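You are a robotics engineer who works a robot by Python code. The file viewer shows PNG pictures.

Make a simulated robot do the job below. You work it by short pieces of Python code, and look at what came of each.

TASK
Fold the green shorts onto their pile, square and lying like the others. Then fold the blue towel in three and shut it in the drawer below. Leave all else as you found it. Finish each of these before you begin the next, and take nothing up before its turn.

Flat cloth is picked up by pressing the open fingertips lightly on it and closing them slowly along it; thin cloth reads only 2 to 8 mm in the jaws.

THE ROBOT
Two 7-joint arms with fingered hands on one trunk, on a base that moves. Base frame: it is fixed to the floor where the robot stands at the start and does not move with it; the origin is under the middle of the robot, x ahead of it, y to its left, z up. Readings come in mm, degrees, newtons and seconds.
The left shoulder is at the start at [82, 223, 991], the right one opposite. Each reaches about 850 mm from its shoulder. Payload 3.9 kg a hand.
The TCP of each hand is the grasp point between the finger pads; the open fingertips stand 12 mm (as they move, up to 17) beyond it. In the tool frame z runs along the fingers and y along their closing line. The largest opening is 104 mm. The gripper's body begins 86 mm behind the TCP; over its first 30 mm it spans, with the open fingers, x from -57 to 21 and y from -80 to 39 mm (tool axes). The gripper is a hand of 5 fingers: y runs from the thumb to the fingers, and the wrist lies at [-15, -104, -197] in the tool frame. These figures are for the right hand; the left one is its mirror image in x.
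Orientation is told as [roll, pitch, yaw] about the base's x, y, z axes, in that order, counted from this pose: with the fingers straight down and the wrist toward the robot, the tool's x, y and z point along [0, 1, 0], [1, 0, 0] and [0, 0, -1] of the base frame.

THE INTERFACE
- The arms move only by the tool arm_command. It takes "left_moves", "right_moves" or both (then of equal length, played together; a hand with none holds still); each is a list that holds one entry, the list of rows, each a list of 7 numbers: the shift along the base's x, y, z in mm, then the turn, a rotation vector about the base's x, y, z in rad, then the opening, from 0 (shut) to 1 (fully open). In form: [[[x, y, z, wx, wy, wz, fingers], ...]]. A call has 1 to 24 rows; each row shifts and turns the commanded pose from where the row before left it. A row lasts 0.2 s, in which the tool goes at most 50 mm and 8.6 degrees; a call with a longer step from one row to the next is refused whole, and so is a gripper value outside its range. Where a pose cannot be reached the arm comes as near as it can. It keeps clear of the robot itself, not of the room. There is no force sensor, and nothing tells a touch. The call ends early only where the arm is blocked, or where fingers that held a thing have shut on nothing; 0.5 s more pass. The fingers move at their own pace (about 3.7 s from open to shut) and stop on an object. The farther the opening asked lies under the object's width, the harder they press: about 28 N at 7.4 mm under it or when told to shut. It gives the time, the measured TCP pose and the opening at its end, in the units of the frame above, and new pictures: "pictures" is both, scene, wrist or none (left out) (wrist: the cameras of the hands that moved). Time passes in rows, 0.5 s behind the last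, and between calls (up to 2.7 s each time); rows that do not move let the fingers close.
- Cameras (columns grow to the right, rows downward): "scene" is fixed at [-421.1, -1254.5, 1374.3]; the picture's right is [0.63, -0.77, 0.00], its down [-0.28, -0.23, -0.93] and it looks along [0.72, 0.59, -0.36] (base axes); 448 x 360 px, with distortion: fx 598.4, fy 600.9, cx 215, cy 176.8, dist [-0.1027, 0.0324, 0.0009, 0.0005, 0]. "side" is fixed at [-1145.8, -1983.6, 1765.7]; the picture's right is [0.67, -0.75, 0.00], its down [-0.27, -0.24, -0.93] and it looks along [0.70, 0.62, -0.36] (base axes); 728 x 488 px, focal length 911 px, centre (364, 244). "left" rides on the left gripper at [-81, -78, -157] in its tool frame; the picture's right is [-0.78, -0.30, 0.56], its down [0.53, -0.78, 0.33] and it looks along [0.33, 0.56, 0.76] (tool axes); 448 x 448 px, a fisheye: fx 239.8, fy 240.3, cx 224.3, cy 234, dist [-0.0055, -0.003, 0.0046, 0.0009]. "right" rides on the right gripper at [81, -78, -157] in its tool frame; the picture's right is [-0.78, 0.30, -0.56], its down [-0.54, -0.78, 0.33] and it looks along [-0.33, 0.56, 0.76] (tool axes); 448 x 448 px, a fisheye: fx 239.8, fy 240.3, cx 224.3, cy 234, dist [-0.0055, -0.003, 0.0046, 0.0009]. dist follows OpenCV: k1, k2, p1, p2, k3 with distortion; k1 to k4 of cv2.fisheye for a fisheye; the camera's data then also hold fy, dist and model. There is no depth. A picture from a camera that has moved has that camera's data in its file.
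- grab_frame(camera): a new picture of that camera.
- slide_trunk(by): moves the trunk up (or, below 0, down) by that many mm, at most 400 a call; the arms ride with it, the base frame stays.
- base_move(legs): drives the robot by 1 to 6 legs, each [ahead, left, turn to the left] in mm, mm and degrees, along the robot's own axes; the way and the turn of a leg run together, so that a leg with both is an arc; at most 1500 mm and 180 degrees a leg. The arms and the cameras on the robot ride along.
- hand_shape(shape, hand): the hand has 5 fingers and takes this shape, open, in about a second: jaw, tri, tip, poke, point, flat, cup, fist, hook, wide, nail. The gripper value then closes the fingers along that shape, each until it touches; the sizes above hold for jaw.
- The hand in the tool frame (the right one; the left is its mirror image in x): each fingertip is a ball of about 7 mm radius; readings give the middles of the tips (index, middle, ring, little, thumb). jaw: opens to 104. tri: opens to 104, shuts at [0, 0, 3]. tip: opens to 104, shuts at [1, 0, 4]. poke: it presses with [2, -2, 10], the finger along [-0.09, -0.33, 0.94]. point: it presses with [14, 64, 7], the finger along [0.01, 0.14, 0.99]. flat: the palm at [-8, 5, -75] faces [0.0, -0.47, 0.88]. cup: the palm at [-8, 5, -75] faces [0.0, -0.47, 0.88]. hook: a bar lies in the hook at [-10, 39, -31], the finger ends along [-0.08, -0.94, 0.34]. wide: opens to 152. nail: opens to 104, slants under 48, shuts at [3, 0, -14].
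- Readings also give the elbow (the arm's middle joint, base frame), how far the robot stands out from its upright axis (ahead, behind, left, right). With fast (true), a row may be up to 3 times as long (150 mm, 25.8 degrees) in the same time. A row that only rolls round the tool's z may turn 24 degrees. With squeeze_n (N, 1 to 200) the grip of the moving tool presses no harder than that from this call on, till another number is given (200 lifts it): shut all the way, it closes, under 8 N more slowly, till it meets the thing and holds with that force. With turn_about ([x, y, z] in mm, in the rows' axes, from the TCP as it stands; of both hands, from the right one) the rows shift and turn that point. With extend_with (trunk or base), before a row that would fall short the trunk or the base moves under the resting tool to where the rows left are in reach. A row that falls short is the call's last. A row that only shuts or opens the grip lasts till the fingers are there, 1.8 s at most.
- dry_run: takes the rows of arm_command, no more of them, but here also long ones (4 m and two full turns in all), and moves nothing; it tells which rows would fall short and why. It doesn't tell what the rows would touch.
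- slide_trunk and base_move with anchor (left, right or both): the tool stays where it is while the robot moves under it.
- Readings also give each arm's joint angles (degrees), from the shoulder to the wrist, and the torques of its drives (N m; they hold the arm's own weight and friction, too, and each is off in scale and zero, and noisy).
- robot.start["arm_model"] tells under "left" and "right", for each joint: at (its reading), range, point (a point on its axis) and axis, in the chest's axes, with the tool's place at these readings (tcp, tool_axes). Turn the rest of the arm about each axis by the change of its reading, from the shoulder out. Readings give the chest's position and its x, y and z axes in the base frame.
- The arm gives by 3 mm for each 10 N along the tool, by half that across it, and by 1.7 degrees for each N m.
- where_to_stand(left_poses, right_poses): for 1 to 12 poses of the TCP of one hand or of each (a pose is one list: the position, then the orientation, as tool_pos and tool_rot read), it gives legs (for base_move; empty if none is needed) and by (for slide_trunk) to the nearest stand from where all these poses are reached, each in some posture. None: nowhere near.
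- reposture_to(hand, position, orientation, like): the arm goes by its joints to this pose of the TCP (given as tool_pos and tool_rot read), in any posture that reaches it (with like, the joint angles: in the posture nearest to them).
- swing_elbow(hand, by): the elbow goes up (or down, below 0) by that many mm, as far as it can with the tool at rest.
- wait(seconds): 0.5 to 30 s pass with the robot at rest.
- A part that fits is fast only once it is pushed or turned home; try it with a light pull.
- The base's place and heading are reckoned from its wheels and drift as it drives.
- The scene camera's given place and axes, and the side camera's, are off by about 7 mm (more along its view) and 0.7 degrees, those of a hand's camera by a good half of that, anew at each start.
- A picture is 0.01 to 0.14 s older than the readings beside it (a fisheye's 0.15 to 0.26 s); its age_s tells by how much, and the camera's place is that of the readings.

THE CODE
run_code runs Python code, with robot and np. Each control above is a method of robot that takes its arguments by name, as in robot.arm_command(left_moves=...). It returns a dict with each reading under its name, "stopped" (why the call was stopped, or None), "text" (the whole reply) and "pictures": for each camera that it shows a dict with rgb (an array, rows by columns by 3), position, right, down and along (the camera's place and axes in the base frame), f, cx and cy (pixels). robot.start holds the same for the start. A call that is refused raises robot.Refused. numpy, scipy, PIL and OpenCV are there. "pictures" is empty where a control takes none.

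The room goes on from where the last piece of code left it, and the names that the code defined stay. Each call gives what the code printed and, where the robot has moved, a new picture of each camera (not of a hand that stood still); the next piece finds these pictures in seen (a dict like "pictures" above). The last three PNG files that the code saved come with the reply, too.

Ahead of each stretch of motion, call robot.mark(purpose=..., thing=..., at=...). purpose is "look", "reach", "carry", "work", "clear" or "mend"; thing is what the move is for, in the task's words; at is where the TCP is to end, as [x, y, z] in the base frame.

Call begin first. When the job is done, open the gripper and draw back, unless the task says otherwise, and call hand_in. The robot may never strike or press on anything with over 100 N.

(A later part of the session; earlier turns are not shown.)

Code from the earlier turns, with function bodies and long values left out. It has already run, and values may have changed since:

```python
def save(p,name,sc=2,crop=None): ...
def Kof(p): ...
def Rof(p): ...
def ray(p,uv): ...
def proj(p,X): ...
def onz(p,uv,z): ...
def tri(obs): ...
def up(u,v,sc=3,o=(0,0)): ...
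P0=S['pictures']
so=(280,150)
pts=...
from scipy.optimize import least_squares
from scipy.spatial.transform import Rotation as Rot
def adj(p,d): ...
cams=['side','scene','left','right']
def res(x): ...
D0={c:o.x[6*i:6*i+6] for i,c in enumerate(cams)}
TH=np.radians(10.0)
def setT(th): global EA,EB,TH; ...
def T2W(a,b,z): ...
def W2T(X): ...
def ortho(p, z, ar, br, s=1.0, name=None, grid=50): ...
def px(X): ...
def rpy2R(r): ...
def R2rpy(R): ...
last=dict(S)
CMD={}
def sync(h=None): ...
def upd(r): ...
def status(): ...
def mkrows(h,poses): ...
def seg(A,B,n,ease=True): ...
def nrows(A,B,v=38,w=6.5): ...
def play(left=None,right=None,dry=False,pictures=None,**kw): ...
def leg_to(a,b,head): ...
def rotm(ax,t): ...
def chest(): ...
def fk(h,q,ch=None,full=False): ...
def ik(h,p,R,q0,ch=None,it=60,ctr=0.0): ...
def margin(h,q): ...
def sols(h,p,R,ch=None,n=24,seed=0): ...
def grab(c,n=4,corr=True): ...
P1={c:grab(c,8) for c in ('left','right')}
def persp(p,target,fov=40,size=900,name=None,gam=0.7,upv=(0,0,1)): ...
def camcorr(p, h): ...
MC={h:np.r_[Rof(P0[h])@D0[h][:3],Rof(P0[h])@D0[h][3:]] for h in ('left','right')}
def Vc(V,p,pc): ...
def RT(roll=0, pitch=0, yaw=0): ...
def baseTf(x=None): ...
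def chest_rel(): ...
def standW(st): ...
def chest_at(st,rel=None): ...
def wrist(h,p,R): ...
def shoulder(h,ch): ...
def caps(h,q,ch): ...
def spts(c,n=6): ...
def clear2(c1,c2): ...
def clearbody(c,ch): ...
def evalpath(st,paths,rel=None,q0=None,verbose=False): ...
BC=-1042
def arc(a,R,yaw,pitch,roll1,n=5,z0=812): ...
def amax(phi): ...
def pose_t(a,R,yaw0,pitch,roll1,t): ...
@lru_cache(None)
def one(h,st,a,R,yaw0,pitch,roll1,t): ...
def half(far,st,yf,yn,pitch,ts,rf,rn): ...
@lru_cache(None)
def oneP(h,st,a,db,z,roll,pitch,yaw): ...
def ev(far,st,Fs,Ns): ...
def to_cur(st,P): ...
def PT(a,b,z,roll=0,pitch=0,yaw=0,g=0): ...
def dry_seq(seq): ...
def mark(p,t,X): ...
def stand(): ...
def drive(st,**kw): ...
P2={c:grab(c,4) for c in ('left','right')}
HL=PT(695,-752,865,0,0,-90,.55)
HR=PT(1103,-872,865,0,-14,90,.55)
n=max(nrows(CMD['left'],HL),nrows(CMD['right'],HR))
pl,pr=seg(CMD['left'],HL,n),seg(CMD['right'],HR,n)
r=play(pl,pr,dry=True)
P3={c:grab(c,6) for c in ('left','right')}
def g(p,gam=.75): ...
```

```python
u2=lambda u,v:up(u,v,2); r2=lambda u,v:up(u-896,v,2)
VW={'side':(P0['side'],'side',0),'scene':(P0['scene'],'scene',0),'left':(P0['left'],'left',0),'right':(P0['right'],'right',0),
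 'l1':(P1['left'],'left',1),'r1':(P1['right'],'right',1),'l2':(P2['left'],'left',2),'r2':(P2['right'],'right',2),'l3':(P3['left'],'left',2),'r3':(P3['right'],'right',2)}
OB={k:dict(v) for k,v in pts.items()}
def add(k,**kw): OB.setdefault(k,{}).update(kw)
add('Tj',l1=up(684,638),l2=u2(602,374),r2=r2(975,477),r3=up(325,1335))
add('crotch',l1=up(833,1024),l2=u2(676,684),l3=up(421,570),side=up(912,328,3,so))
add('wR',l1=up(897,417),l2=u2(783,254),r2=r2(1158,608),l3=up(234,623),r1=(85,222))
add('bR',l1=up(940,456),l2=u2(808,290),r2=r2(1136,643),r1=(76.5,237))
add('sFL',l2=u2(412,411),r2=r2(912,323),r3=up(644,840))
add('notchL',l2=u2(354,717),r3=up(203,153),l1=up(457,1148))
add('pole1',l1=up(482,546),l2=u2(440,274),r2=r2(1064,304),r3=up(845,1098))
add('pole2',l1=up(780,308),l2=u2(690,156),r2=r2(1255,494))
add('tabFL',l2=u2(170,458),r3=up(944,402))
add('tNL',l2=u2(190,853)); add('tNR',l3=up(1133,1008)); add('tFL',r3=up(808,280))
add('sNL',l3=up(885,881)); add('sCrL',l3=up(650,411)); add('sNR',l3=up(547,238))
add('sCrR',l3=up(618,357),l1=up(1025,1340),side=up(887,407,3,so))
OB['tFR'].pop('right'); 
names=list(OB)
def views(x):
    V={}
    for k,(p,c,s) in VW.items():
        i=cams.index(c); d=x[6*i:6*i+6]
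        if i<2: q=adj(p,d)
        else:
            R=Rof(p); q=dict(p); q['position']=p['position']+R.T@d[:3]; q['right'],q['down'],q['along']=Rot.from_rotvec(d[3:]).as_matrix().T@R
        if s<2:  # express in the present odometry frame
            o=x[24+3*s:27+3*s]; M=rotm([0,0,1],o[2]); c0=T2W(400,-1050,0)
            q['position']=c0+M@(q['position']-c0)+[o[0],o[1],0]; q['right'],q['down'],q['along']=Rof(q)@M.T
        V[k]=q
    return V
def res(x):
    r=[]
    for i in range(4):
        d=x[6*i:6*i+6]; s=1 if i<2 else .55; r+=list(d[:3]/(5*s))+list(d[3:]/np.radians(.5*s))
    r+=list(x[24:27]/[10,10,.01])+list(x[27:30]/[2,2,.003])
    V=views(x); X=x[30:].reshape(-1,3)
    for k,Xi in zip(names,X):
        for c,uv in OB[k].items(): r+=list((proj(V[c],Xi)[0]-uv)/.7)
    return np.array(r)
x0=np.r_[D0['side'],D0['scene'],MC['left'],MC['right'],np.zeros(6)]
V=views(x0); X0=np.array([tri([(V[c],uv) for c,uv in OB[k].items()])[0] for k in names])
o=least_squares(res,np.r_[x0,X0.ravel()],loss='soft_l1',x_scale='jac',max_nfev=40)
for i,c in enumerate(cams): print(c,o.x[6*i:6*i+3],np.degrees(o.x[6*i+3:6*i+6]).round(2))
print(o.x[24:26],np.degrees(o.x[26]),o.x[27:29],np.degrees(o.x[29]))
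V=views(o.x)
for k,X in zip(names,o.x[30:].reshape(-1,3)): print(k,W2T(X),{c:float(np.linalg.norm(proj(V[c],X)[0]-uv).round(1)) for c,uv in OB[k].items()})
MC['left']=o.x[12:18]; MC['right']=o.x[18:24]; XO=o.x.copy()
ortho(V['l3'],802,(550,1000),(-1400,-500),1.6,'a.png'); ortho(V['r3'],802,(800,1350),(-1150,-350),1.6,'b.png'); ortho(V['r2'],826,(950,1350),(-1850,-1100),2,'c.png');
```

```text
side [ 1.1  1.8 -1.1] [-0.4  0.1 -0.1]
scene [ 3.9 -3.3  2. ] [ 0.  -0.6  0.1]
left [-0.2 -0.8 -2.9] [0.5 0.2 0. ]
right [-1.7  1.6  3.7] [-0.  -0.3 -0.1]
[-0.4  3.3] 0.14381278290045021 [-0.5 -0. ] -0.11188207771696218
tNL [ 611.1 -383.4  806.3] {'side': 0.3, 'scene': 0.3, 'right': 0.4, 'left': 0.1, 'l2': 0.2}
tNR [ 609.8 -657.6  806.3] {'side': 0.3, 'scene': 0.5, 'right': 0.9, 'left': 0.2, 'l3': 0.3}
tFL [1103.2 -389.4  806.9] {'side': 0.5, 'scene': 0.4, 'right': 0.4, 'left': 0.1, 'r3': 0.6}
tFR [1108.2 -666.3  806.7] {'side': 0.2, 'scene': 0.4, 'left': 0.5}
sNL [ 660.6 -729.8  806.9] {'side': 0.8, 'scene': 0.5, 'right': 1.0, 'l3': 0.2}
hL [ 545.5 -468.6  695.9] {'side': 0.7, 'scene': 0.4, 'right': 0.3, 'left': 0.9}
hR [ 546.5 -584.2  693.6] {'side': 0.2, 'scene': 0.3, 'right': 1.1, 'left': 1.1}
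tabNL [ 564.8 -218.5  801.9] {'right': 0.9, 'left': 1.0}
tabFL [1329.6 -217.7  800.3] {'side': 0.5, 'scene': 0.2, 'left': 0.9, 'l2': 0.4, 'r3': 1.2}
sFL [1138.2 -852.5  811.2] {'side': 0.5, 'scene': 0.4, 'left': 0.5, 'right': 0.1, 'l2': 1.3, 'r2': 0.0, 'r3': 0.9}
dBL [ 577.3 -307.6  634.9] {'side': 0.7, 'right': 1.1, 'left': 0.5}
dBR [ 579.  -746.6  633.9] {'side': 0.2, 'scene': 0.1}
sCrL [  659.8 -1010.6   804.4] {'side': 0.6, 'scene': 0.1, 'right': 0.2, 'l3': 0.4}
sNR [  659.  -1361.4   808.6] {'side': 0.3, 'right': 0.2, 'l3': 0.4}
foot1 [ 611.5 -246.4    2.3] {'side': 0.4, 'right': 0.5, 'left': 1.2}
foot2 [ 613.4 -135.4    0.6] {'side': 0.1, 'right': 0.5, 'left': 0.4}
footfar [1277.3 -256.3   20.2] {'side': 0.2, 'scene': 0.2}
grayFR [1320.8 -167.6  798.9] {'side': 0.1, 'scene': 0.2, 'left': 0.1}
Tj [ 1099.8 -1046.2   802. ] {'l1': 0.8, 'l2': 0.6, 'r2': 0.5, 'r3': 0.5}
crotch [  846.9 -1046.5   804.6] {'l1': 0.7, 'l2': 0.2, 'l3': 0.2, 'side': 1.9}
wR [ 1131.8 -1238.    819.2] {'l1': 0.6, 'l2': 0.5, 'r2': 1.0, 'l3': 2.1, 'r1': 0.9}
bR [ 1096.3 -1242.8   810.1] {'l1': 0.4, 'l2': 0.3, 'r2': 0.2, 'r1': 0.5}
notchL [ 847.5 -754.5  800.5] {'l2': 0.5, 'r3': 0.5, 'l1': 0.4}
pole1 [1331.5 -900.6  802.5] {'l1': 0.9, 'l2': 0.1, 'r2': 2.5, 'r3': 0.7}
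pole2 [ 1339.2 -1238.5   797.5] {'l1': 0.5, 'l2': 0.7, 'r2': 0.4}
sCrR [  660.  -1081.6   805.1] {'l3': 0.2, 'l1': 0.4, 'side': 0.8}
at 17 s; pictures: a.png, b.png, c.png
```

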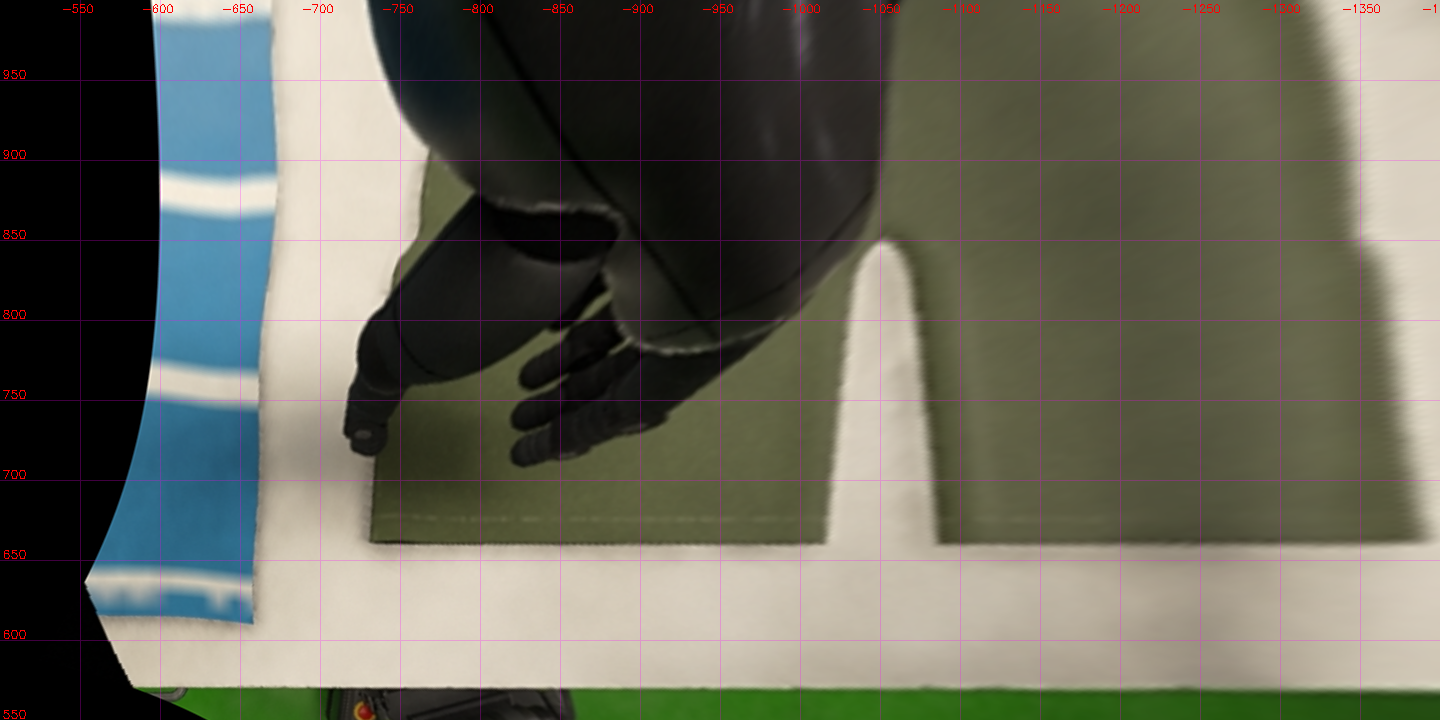

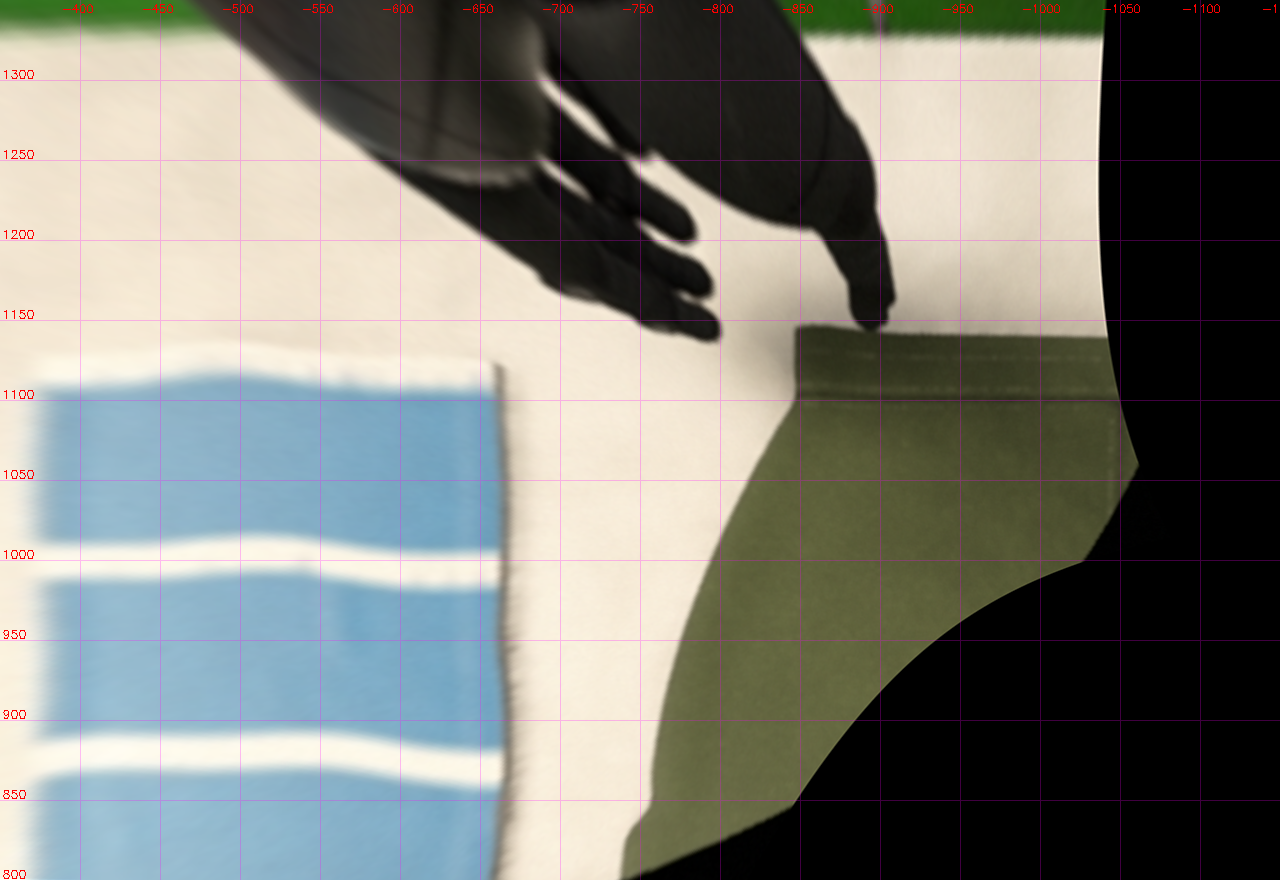

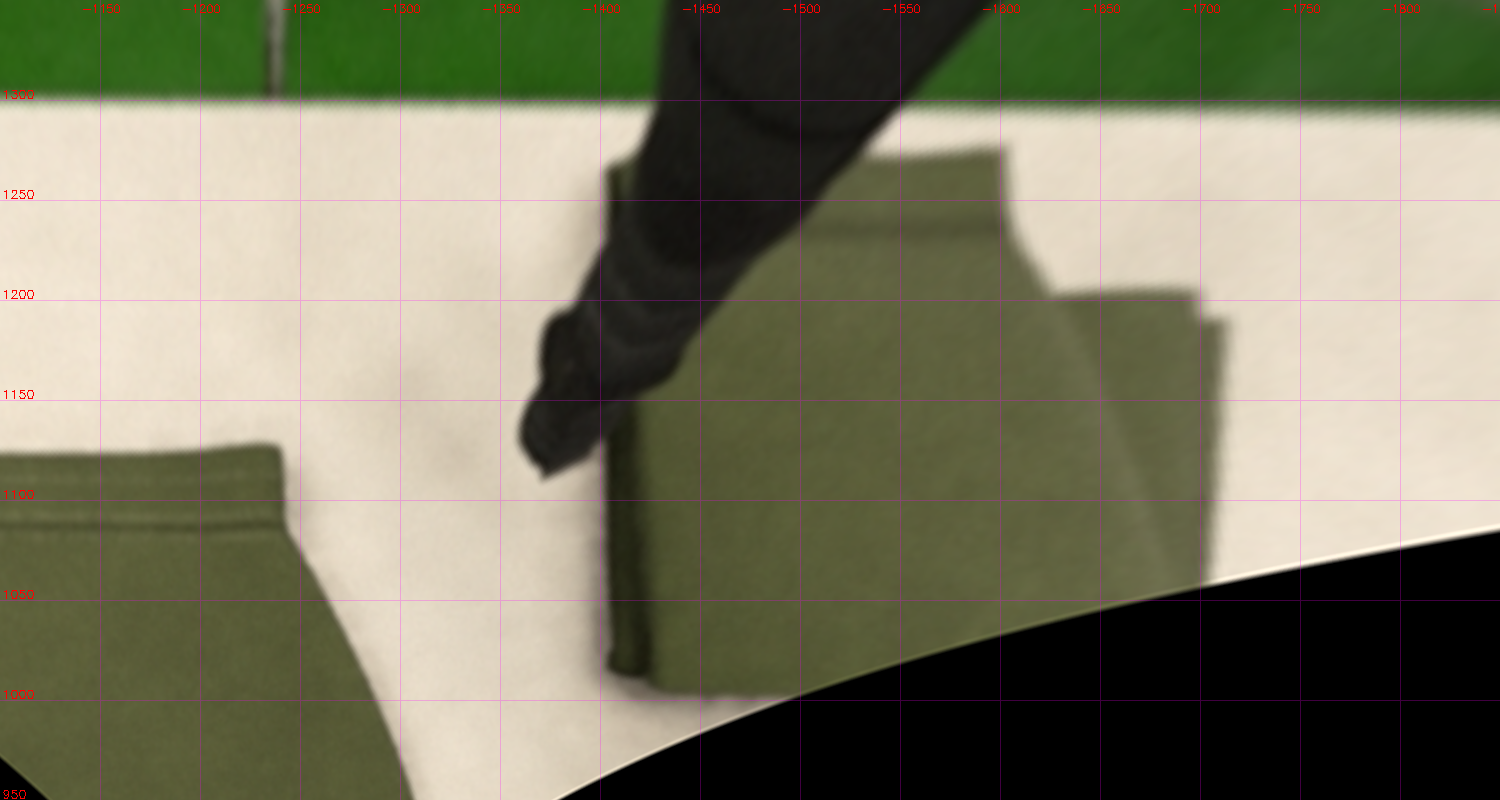

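```python
BC=-1046
def tq(): print('tq L',last['left_joint torques'],'R',last['right_joint torques'])
def tips(h):
    R=rpy2R(last[h+'_tool_rot']); return W2T(np.array(last[h+'_tool_pos'])+np.array(last[h+'_fingertips'])@R.T)
def fz(h,t0):
    pp,RR,P,A=fk(h,last[h+'_joint angles'],full=True); J=np.cross(A,pp-P)/1000
    d=np.array(last[h+'_joint torques'])-np.array(t0); return W2T(np.linalg.lstsq(J,-d,rcond=None)[0])
tq(); T0={h:last[h+'_joint torques'] for h in ('left','right')}
mark('reach','green shorts',T2W(1108,-879,811))
pl=[PT(693,-756,850,0,0,-90,.55),PT(691,-760,833,0,0,-90,.55),PT(690,-761,821,0,0,-90,.55),PT(690,-761,814,0,0,-90,.55),PT(690,-761,811,0,0,-90,.55)]
pr=[PT(1105,-875,850,0,-14,90,.55),PT(1107,-878,833,0,-14,90,.55),PT(1108,-879,821,0,-14,90,.55),PT(1108,-879,814,0,-14,90,.55),PT(1108,-879,811.5,0,-14,90,.55)]
play(pl,pr); status(); tq()
for h in ('left','right'): print(h,fz(h,T0[h]),last[h+'_fingertips']); print(tips(h))
```

```text
tq L [9.73, 2.13, 6.16, -0.21, 0.77, 0.61, 0.03] R [16.18, 0.48, 5.81, 0.28, 0.55, 0.77, 0.04]
left T [ 689.1 -760.2  813.3] cmdT [ 690. -761.  811.] rot [0.3, -0.3, -79.8] open 56.4 q [85.4, 71.7, -63.5, 122.7, 119.7, -78.2, -55.9] elb [ 444.3 -503.8  959. ]
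right T [1108.1 -879.   814.2] cmdT [1108.  -879.   811.5] rot [-13.8, -0.1, 99.9] open 56.8 q [106.1, 5.2, -88.4, 35.2, 109.6, -57.8, -55.1] elb [  846.1 -1184.9   999. ]
base T [  391.4 -1065.4] 25.0 chest [  432.9 -1052.9   999.6] trunk [-123.0, 268.0] t 18.5 stopped None
tq L [7.56, 2.11, 5.22, 0.4, 0.4, 0.34, 0.01] R [13.28, 0.26, 4.38, 0.09, 0.17, 0.37, -0.07]
left [1.  0.7 5. ] [[-5.6, 35.2, 4.1], [11.3, 35.4, 3.1], [27.4, 37.3, 0.2], [42.4, 39.6, -11.9], [0.4, -37.5, 3.4]]
[[ 683.6 -795.4  809.4]
 [ 700.5 -795.6  810.4]
 [ 716.6 -797.4  813.4]
 [ 731.5 -799.6  825.6]
 [ 689.3 -722.7  809.7]]
right [-0.6 -0.5  4.8] [[6.5, 35.9, 3.6], [-11.7, 36.0, 4.3], [-27.6, 36.3, -0.1], [-42.3, 38.0, -12.0], [0.5, -36.6, 3.1]]
[[1102.7 -843.1  809.2]
 [1120.6 -843.   812.9]
 [1134.9 -842.7  820.9]
 [1146.4 -841.1  836. ]
 [1108.3 -915.6  811. ]]
at 19 s; pictures: scene, right, left, side
```

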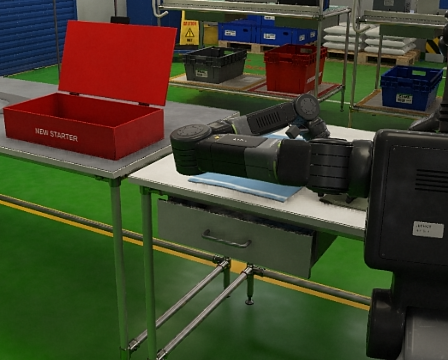

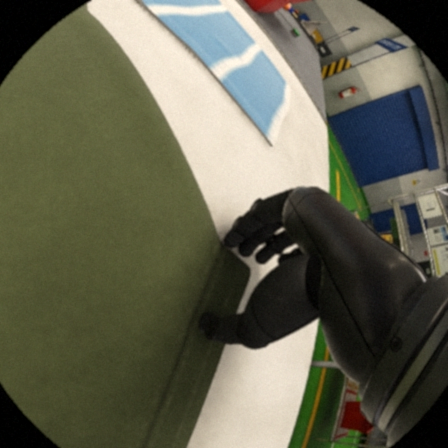

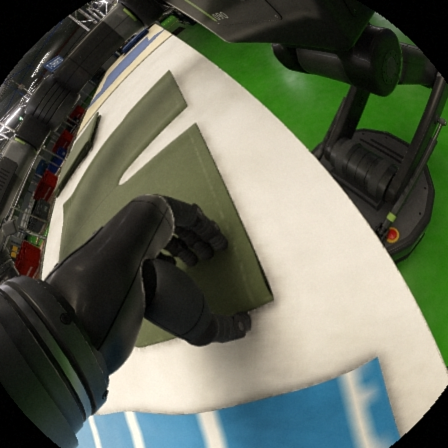

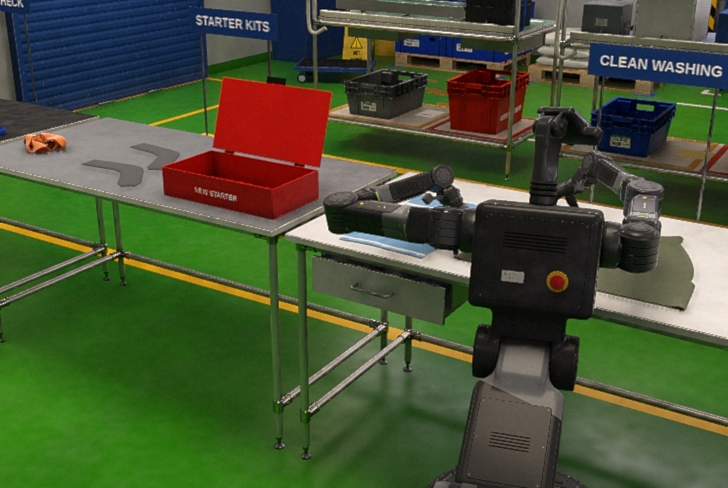

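```python
def closing(h,dirW,o0=57,step=4.5,dz=0,k=0.5,oend=4):
    p,R,_=CMD[h]; out=[]; o=o0
    while o-step>=13:
        o-=step; out.append([p+dirW*k*(o0-o)+[0,0,dz],R,o/103.7])
    pe=p+dirW*k*(o0-oend)+[0,0,dz]
    out.append([(out[-1][0]+pe)/2,R,0.]); out.append([pe,R,0.]); out.append([pe,R,0.]); out.append([pe,R,0.])
    return out
mark('reach','green shorts',T2W(1108,-905,811))
play(closing('left',-EB),closing('right',-EB)); status(); tq()
for h in ('left','right'): print(h,fz(h,T0[h]),last[h+'_fingertips']); print(tips(h))
def both(name='a.png',sc=3,crop=(130,150,330,380),n=3):
    L,Rr=grab('left',n),grab('right',n); c2=(448-crop[2],crop[1],448-crop[0],crop[3])
    save(np.concatenate([g(L,.6)[crop[1]:crop[3],crop[0]:crop[2]],g(Rr,.6)[c2[1]:c2[3],c2[0]:c2[2]]],1),name,sc); return {'left':camcorr(L,'left'),'right':camcorr(Rr,'right')}
P4=both(sc=4)
```

```text
left T [ 689.4 -785.9  813.4] cmdT [ 690.  -787.5  811. ] rot [0.1, -0.2, -79.8] open 7.8 q [85.8, 68.5, -63.7, 125.2, 117.5, -76.6, -50.4] elb [ 462.  -506.9  954. ]
right T [1108.6 -904.6  814.7] cmdT [1108.  -905.5  811.5] rot [-13.8, -0.3, 99.9] open 8.3 q [106.0, 11.1, -88.1, 42.8, 108.5, -57.2, -53.1] elb [  852.4 -1218.5   998.1]
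base T [  391.4 -1065.4] 25.0 chest [  433.3 -1052.7   999.5] trunk [-123.0, 268.0] t 21.6 stopped None
tq L [7.74, 2.52, 4.88, 1.1, 0.55, 0.24, 0.02] R [12.42, 1.08, 3.43, 0.1, -0.25, -0.54, -0.07]
left [3.  0.3 4.2] [[-6.6, 12.5, 3.0], [9.6, 9.4, 2.8], [28.3, 8.1, 0.3], [42.3, 9.9, -10.8], [-0.4, -0.9, -1.1]]
[[ 682.9 -798.4  810.4]
 [ 699.  -795.2  810.6]
 [ 717.7 -793.9  813.2]
 [ 731.7 -795.6  824.3]
 [ 689.  -785.   814.5]]
right [1.7 2.5 5.4] [[7.9, 11.8, 3.5], [-11.5, 10.0, 1.6], [-26.8, 7.6, 0.2], [-42.1, 8.9, -11.5], [2.4, -2.1, -1.4]]
[[1101.7 -892.8  809.5]
 [1120.1 -894.7  815.9]
 [1134.6 -897.1  820.9]
 [1146.7 -895.9  836. ]
 [1105.9 -906.7  815.5]]
at 22 s; pictures: scene, right, left, side, a.png
```

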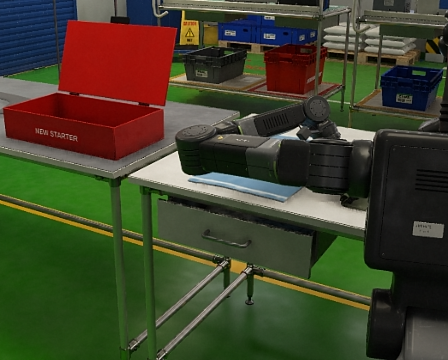

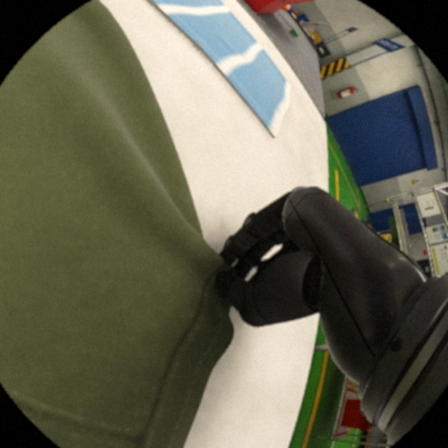

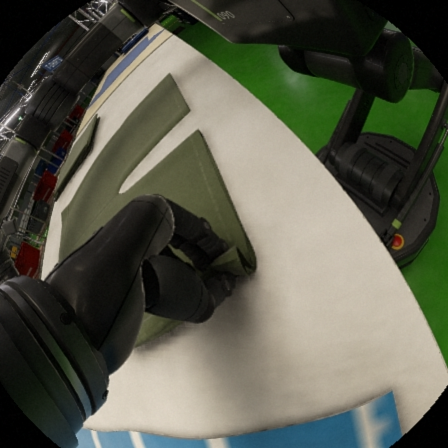

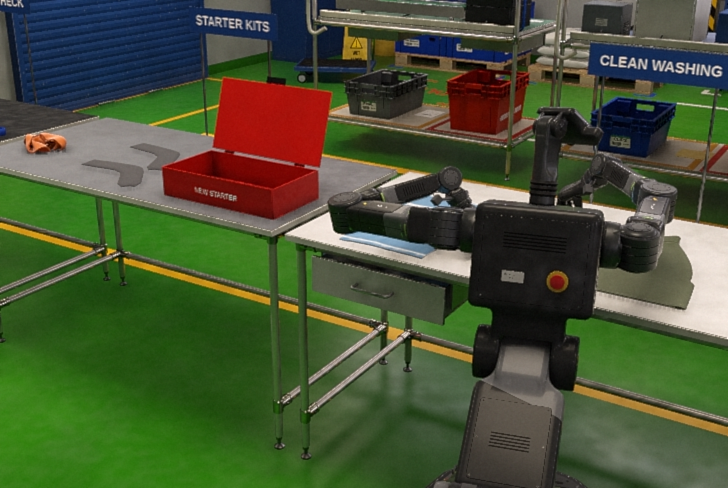

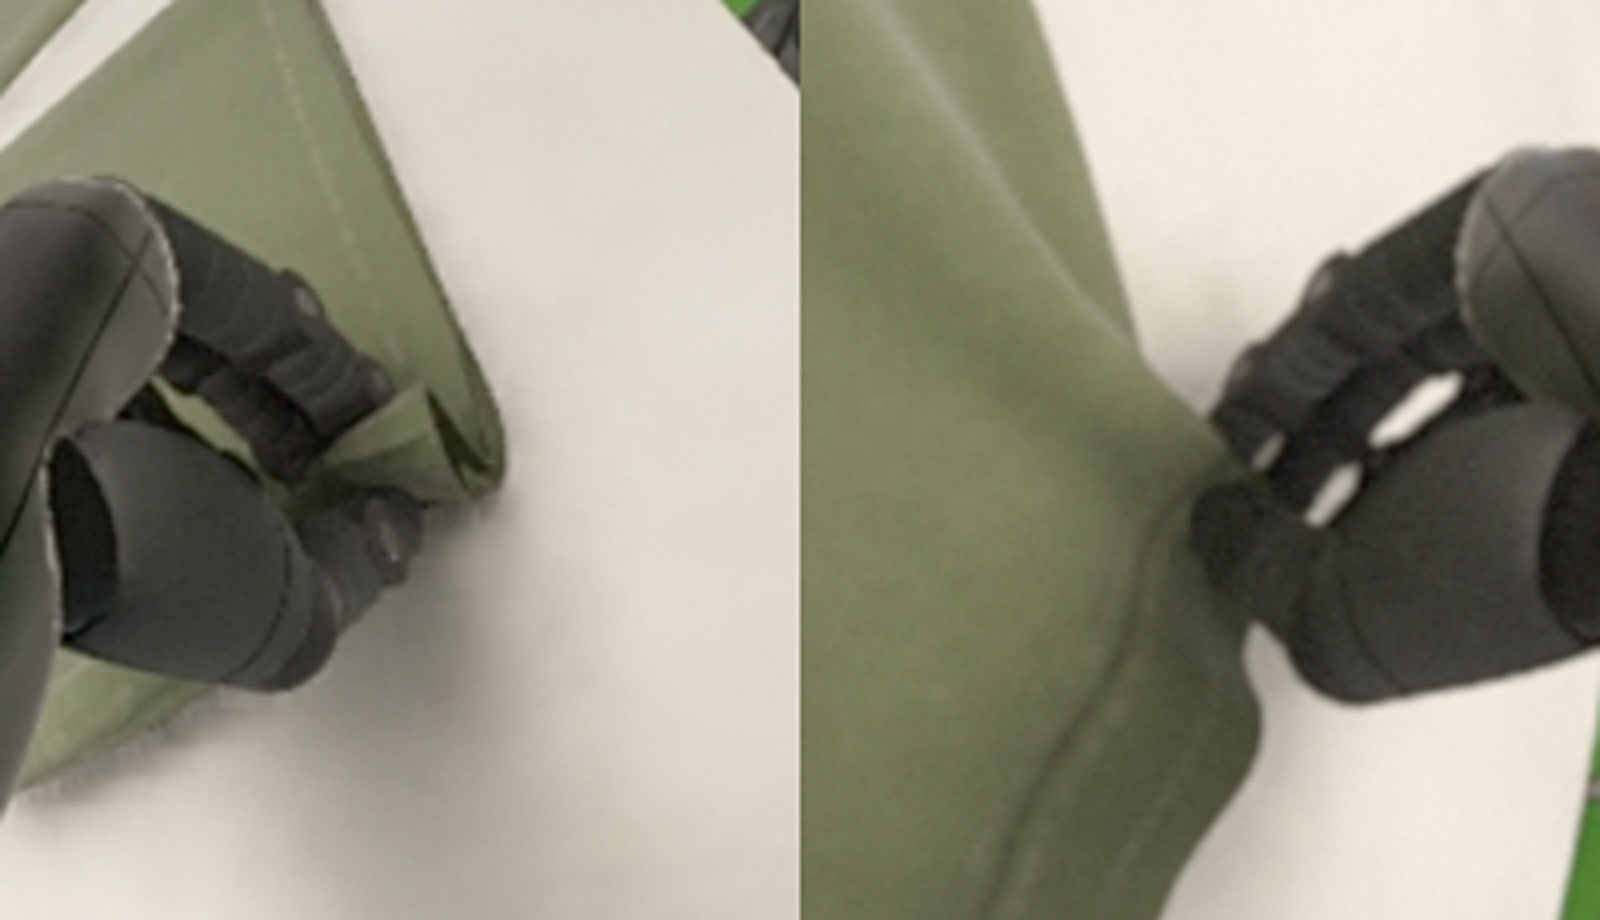

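```python
ortho(P4['left'],804,(550,1200),(-1450,-600),1.4,'a.png'); ortho(P4['right'],804,(800,1250),(-1150,-600),2,'b.png');
```

```text
at 22 s; pictures: a.png, b.png
```

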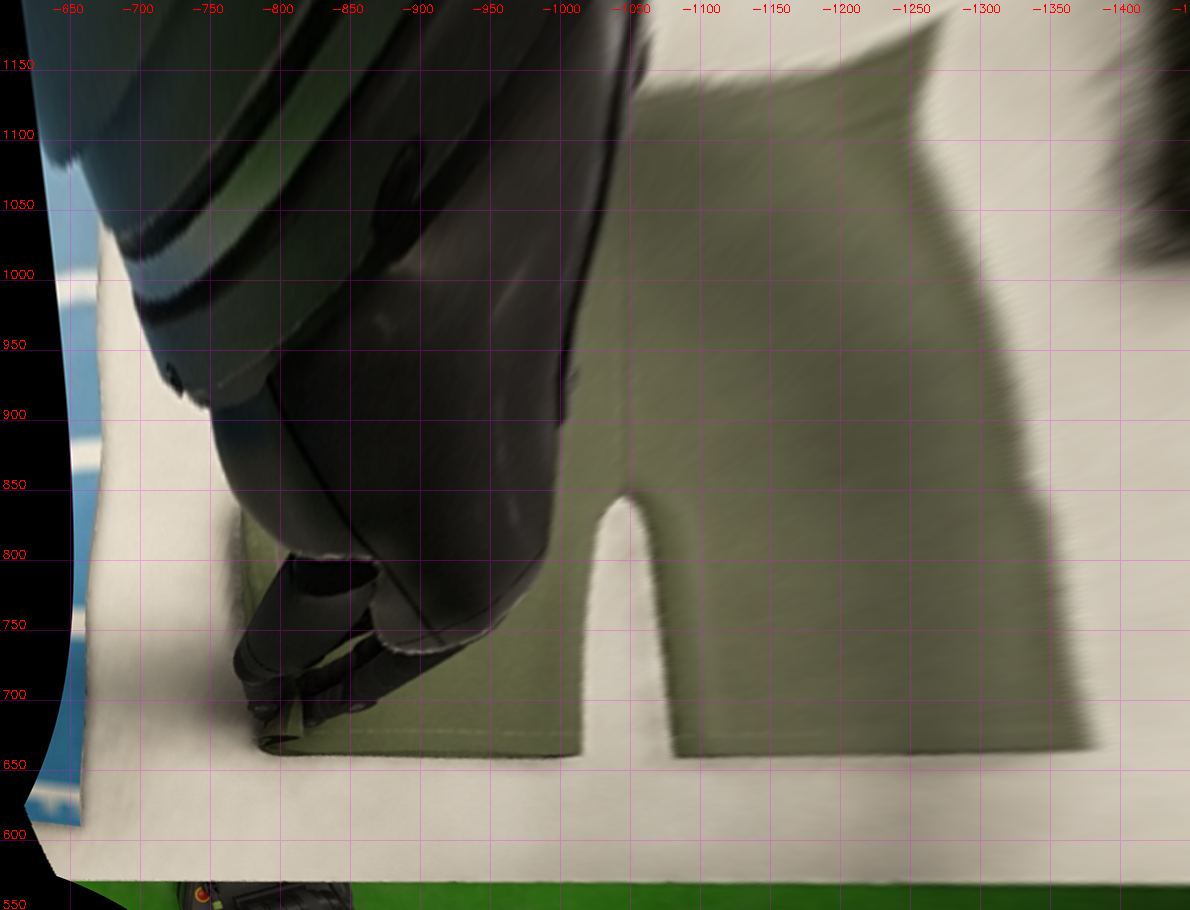

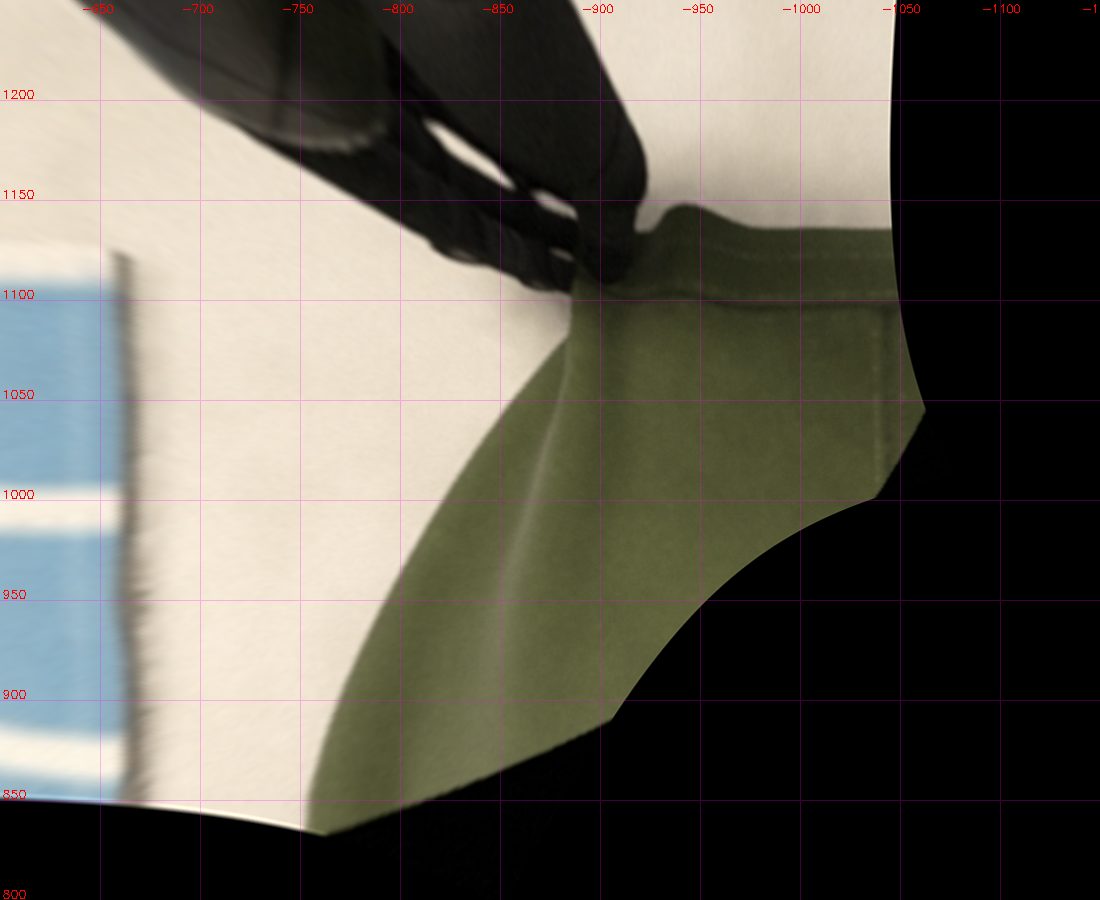

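```python
from scipy.interpolate import CubicSpline, PchipInterpolator
def spl(keys,n,ease=True,g=None,ts=None):
    # keys: rows of a,b,z,roll,pitch,yaw,g (table axes); returns n poses
    K=np.array(keys,float); t=np.linspace(0,1,len(K)) if ts is None else np.array(ts,float)
    f=PchipInterpolator(t,K); u=np.arange(1,n+1)/n
    if ease: u=0.45*u+0.55*(3*u*u-2*u**3)
    return [PT(*f(x)) for x in u]
kl=[(690,BC+258.5,811,0,0,-90,0),(690,BC+236,885,3,0,-90,0),(690,BC+182,950,7,0,-90,0),(690,BC+115,985,10,0,-90,0)]
kr=[(1108,BC+140.5,811.5,0,-14,90,0),(1106,BC+134,848,2,-14,90,0),(1105,BC+120,875,4,-14,90,0),(1104,BC+105,888,6,-14,90,0)]
pl,pr=spl(kl,10),spl(kr,10)
print([round(np.linalg.norm(a[0]-b[0])) for a,b in zip(pl,pr)])
r=play(pl,pr,dry=True)
if 'every row is in reach' in r['text']:
    mark('work','green shorts',pr[-1][0]); play(pl,pr); status(); P5=both(sc=2,crop=(0,0,448,448))
```

```text
[434, 432, 431, 429, 428, 427, 426, 425, 425, 425]
every row is in reach
left fingertips at the last pose, as now bent (base frame): [[837.0, -809.0, 980.0], [853.0, -803.0, 981.0], [870.0, -799.0, 984.0], [885.0, -800.0, 996.0], [839.0, -795.0, 987.0]]
right fingertips at the last pose, as now bent (base frame): [[1242.0, -725.0, 883.0], [1261.0, -723.0, 889.0], [1276.0, -724.0, 895.0], [1288.0, -722.0, 910.0], [1250.0, -737.0, 888.0]]
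left T [ 689.9 -930.4  985.6] cmdT [ 690. -931.  985.] rot [-0.2, 9.9, -80.2] open 3.0 q [118.1, 33.2, -61.9, 117.9, 124.0, -87.7, -10.2] elb [ 632.6 -598.9 1066. ]
right T [1104.6 -941.5  887.7] cmdT [1104. -941.  888.] rot [-13.8, -5.7, 99.9] open 1.4 q [110.9, 20.6, -85.3, 53.0, 111.9, -59.3, -50.7] elb [  852.8 -1273.4  1027. ]
base T [  391.4 -1065.4] 25.0 chest [  434.6 -1053.8   999.8] trunk [-123.0, 268.0] t 24.9 stopped None
at 25 s; pictures: scene, right, left, side, a.png
```

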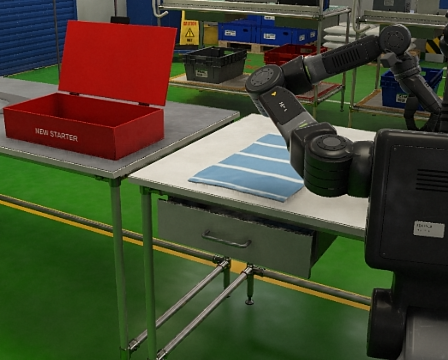

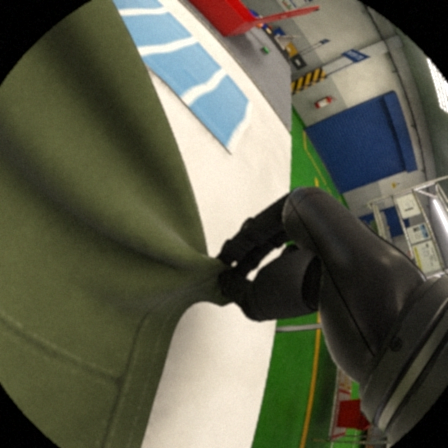

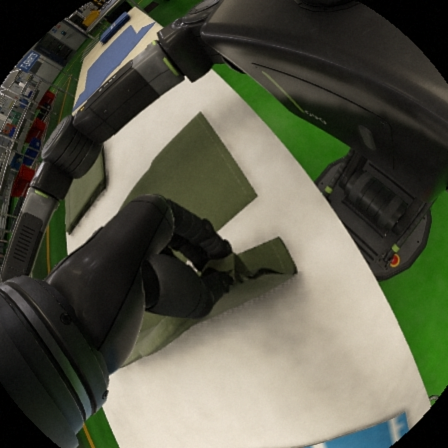

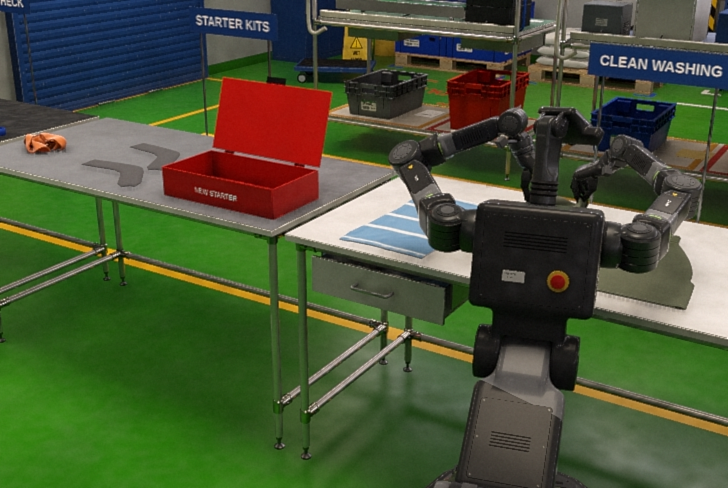

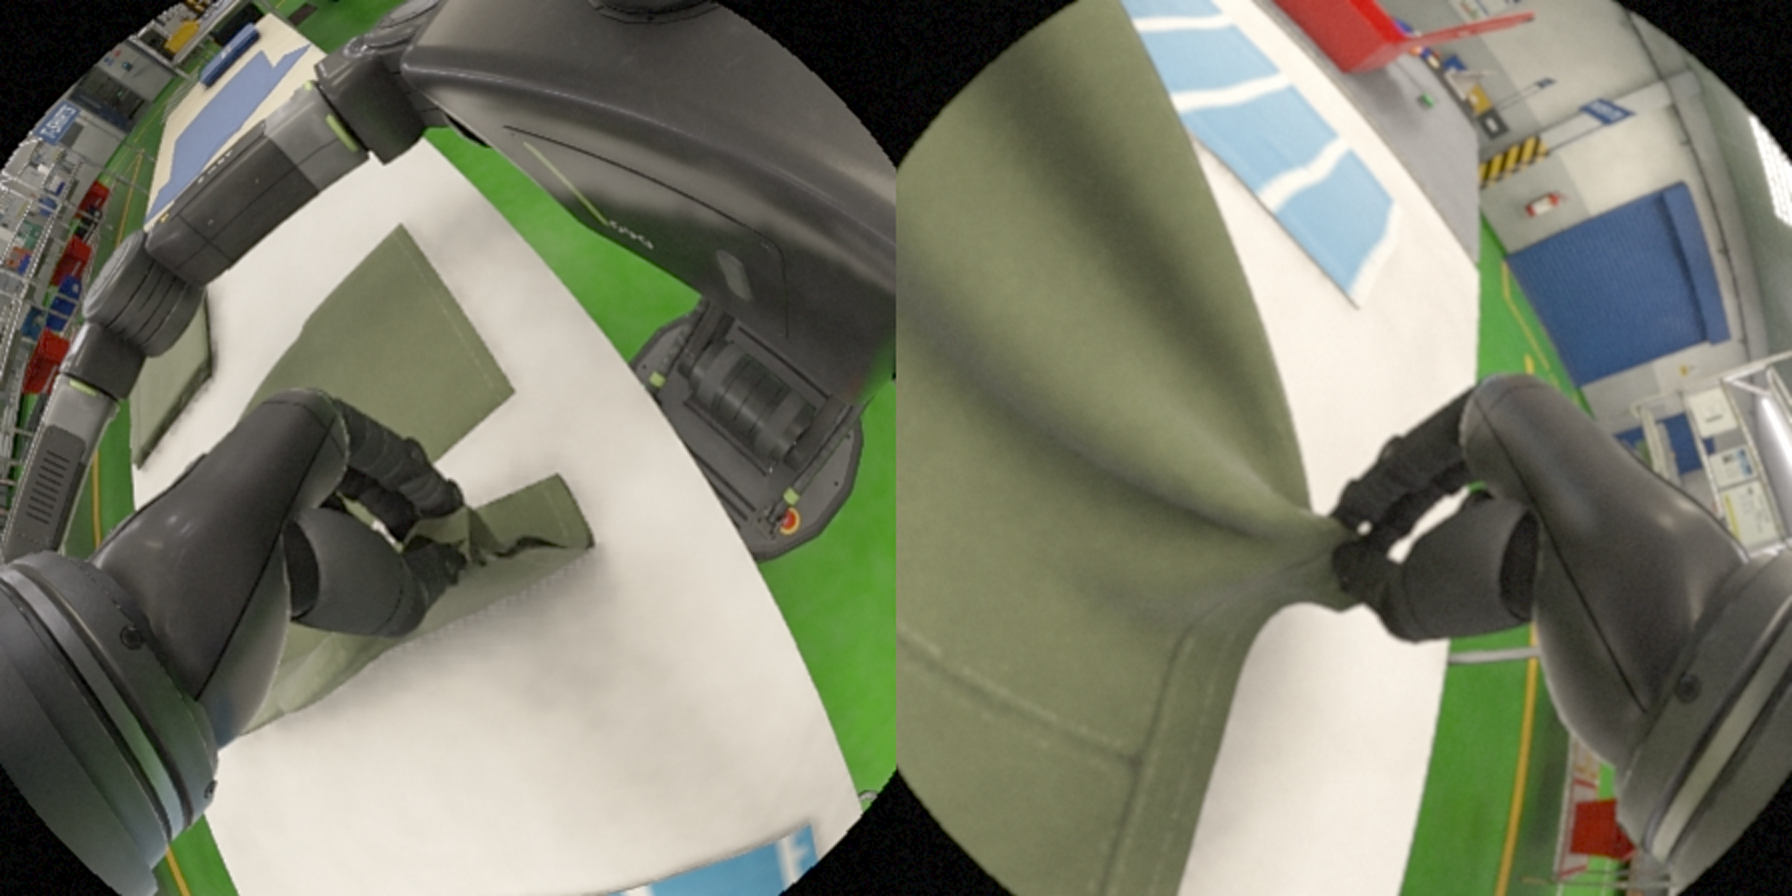

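```python
s1=stand(); s2=(s1[0],s1[1]-205,s1[2]); pf=-14
seq=[(s1,PT(692,BC+102,1042,12,0,-90),PT(1101,BC+100,908,7,pf,90)),
  (s2,PT(692,BC-180,970,18,0,-90),PT(1103,BC-128,875,14,pf,90)),
  (s2,PT(690,BC-265,828,28,0,-90),PT(1106,BC-155,828,25,pf,90)),
  (s2,PT(690,BC-335,845,28,0,-90),PT(1106,BC-225,845,25,pf,90))]
r=dry_seq(seq)
if 'every row is in reach' in r['text']:
    mark('work','green shorts',T2W(1101,BC-105,908))
    play(seg(CMD['left'],seq[0][1],3),seg(CMD['right'],seq[0][2],3))
    r=drive(s2); status(); P6=both(sc=2,crop=(0,0,448,448))
```

```text
every row is in reach
left T [  692.2 -1146.8  1042.6] cmdT [  692.2 -1146.8  1042.6] rot [-0.2, 12.1, -80.0] open 3.0 q [126.0, 27.3, -61.1, 108.5, 128.4, -93.1, -9.1] elb [ 640.3 -831.8 1109. ]
right T [ 1101.7 -1148.8   907.5] cmdT [ 1101.7 -1148.8   907.5] rot [-14.0, -7.1, 100.1] open 0.9 q [111.9, 22.0, -84.1, 54.5, 112.3, -59.9, -50.0] elb [  852.2 -1484.5  1033. ]
base T [  388.1 -1271.7] 25.2 chest [  434.5 -1258.1  1000.3] trunk [-124.0, 267.0] t 28.9 stopped None
at 29 s; pictures: scene, right, left, side, a.png
```

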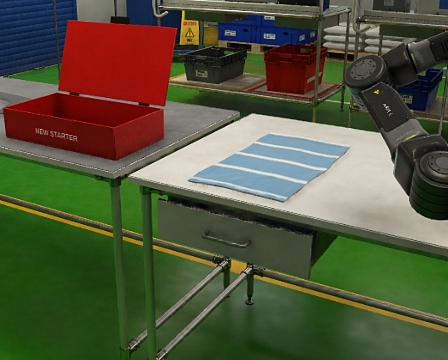

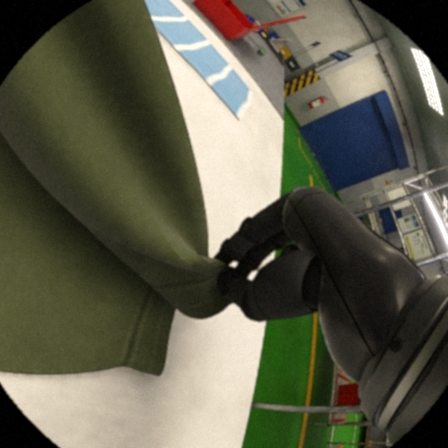

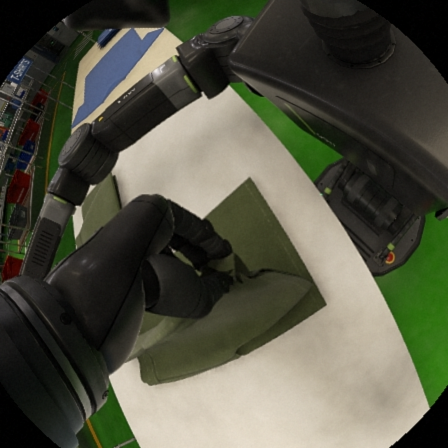

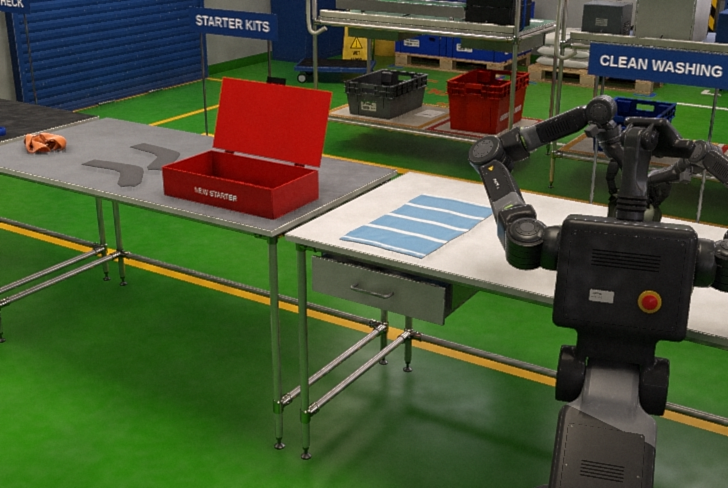

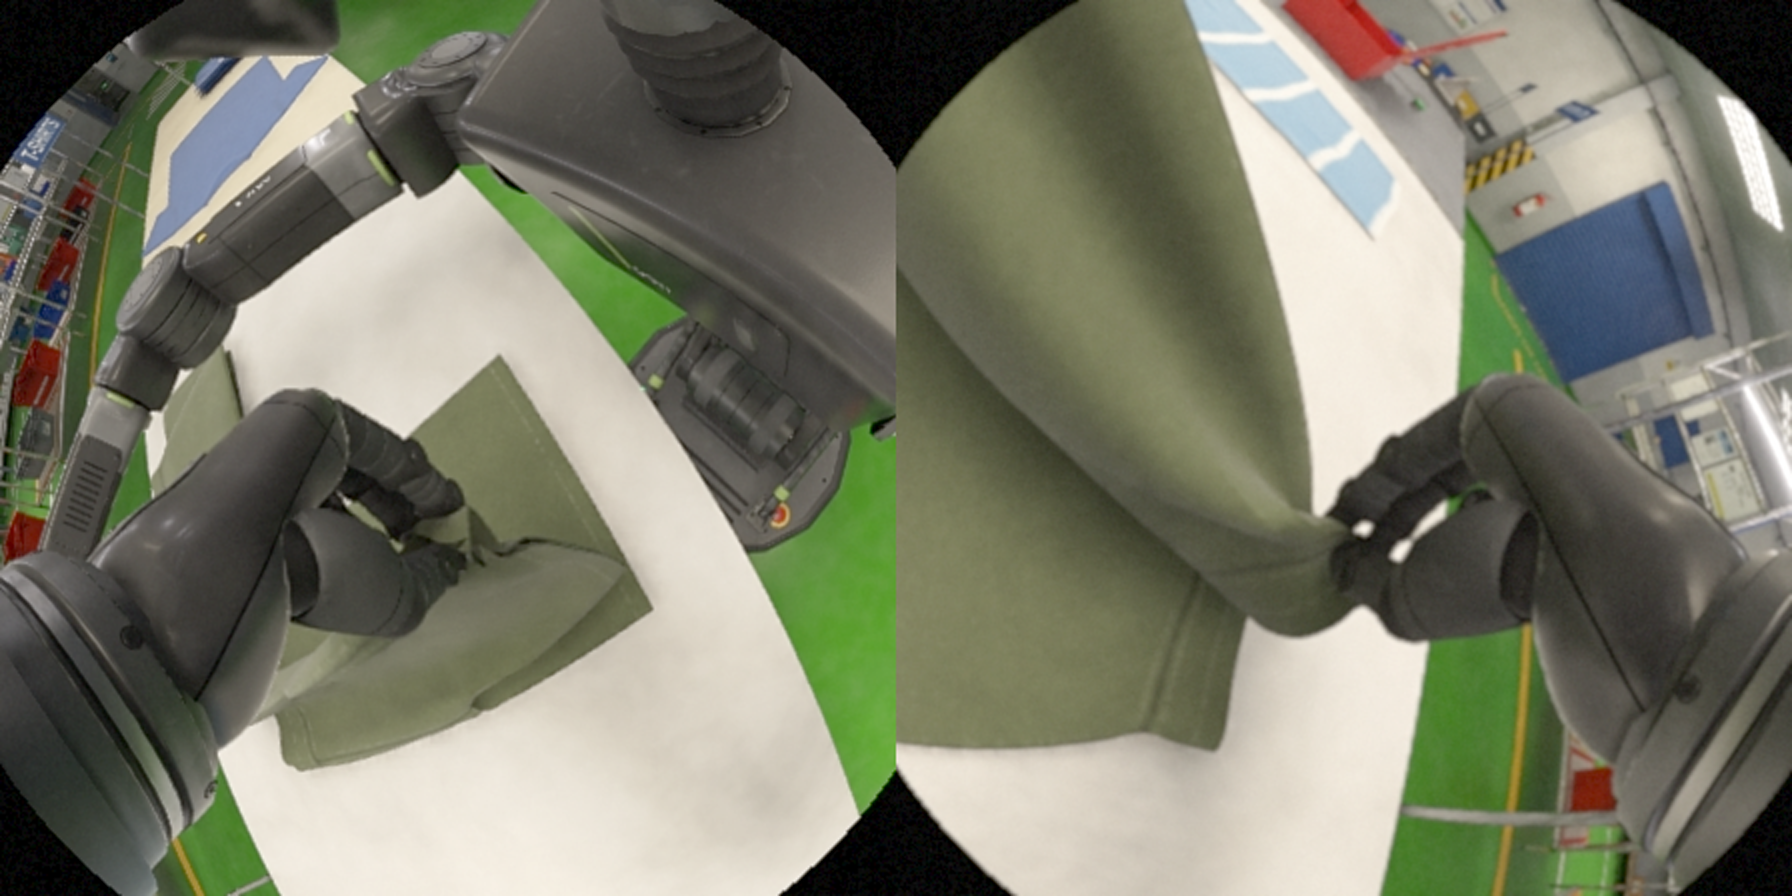

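```python
ortho(P6['left'],806,(550,1250),(-1450,-850),1.4,'a.png'); ortho(P6['right'],806,(800,1250),(-1400,-850),2,'b.png'); save(g(P6['left'],.6),'c.png',4,(100,150,360,410))
```

```text
at 29 s; pictures: a.png, b.png, c.png
```

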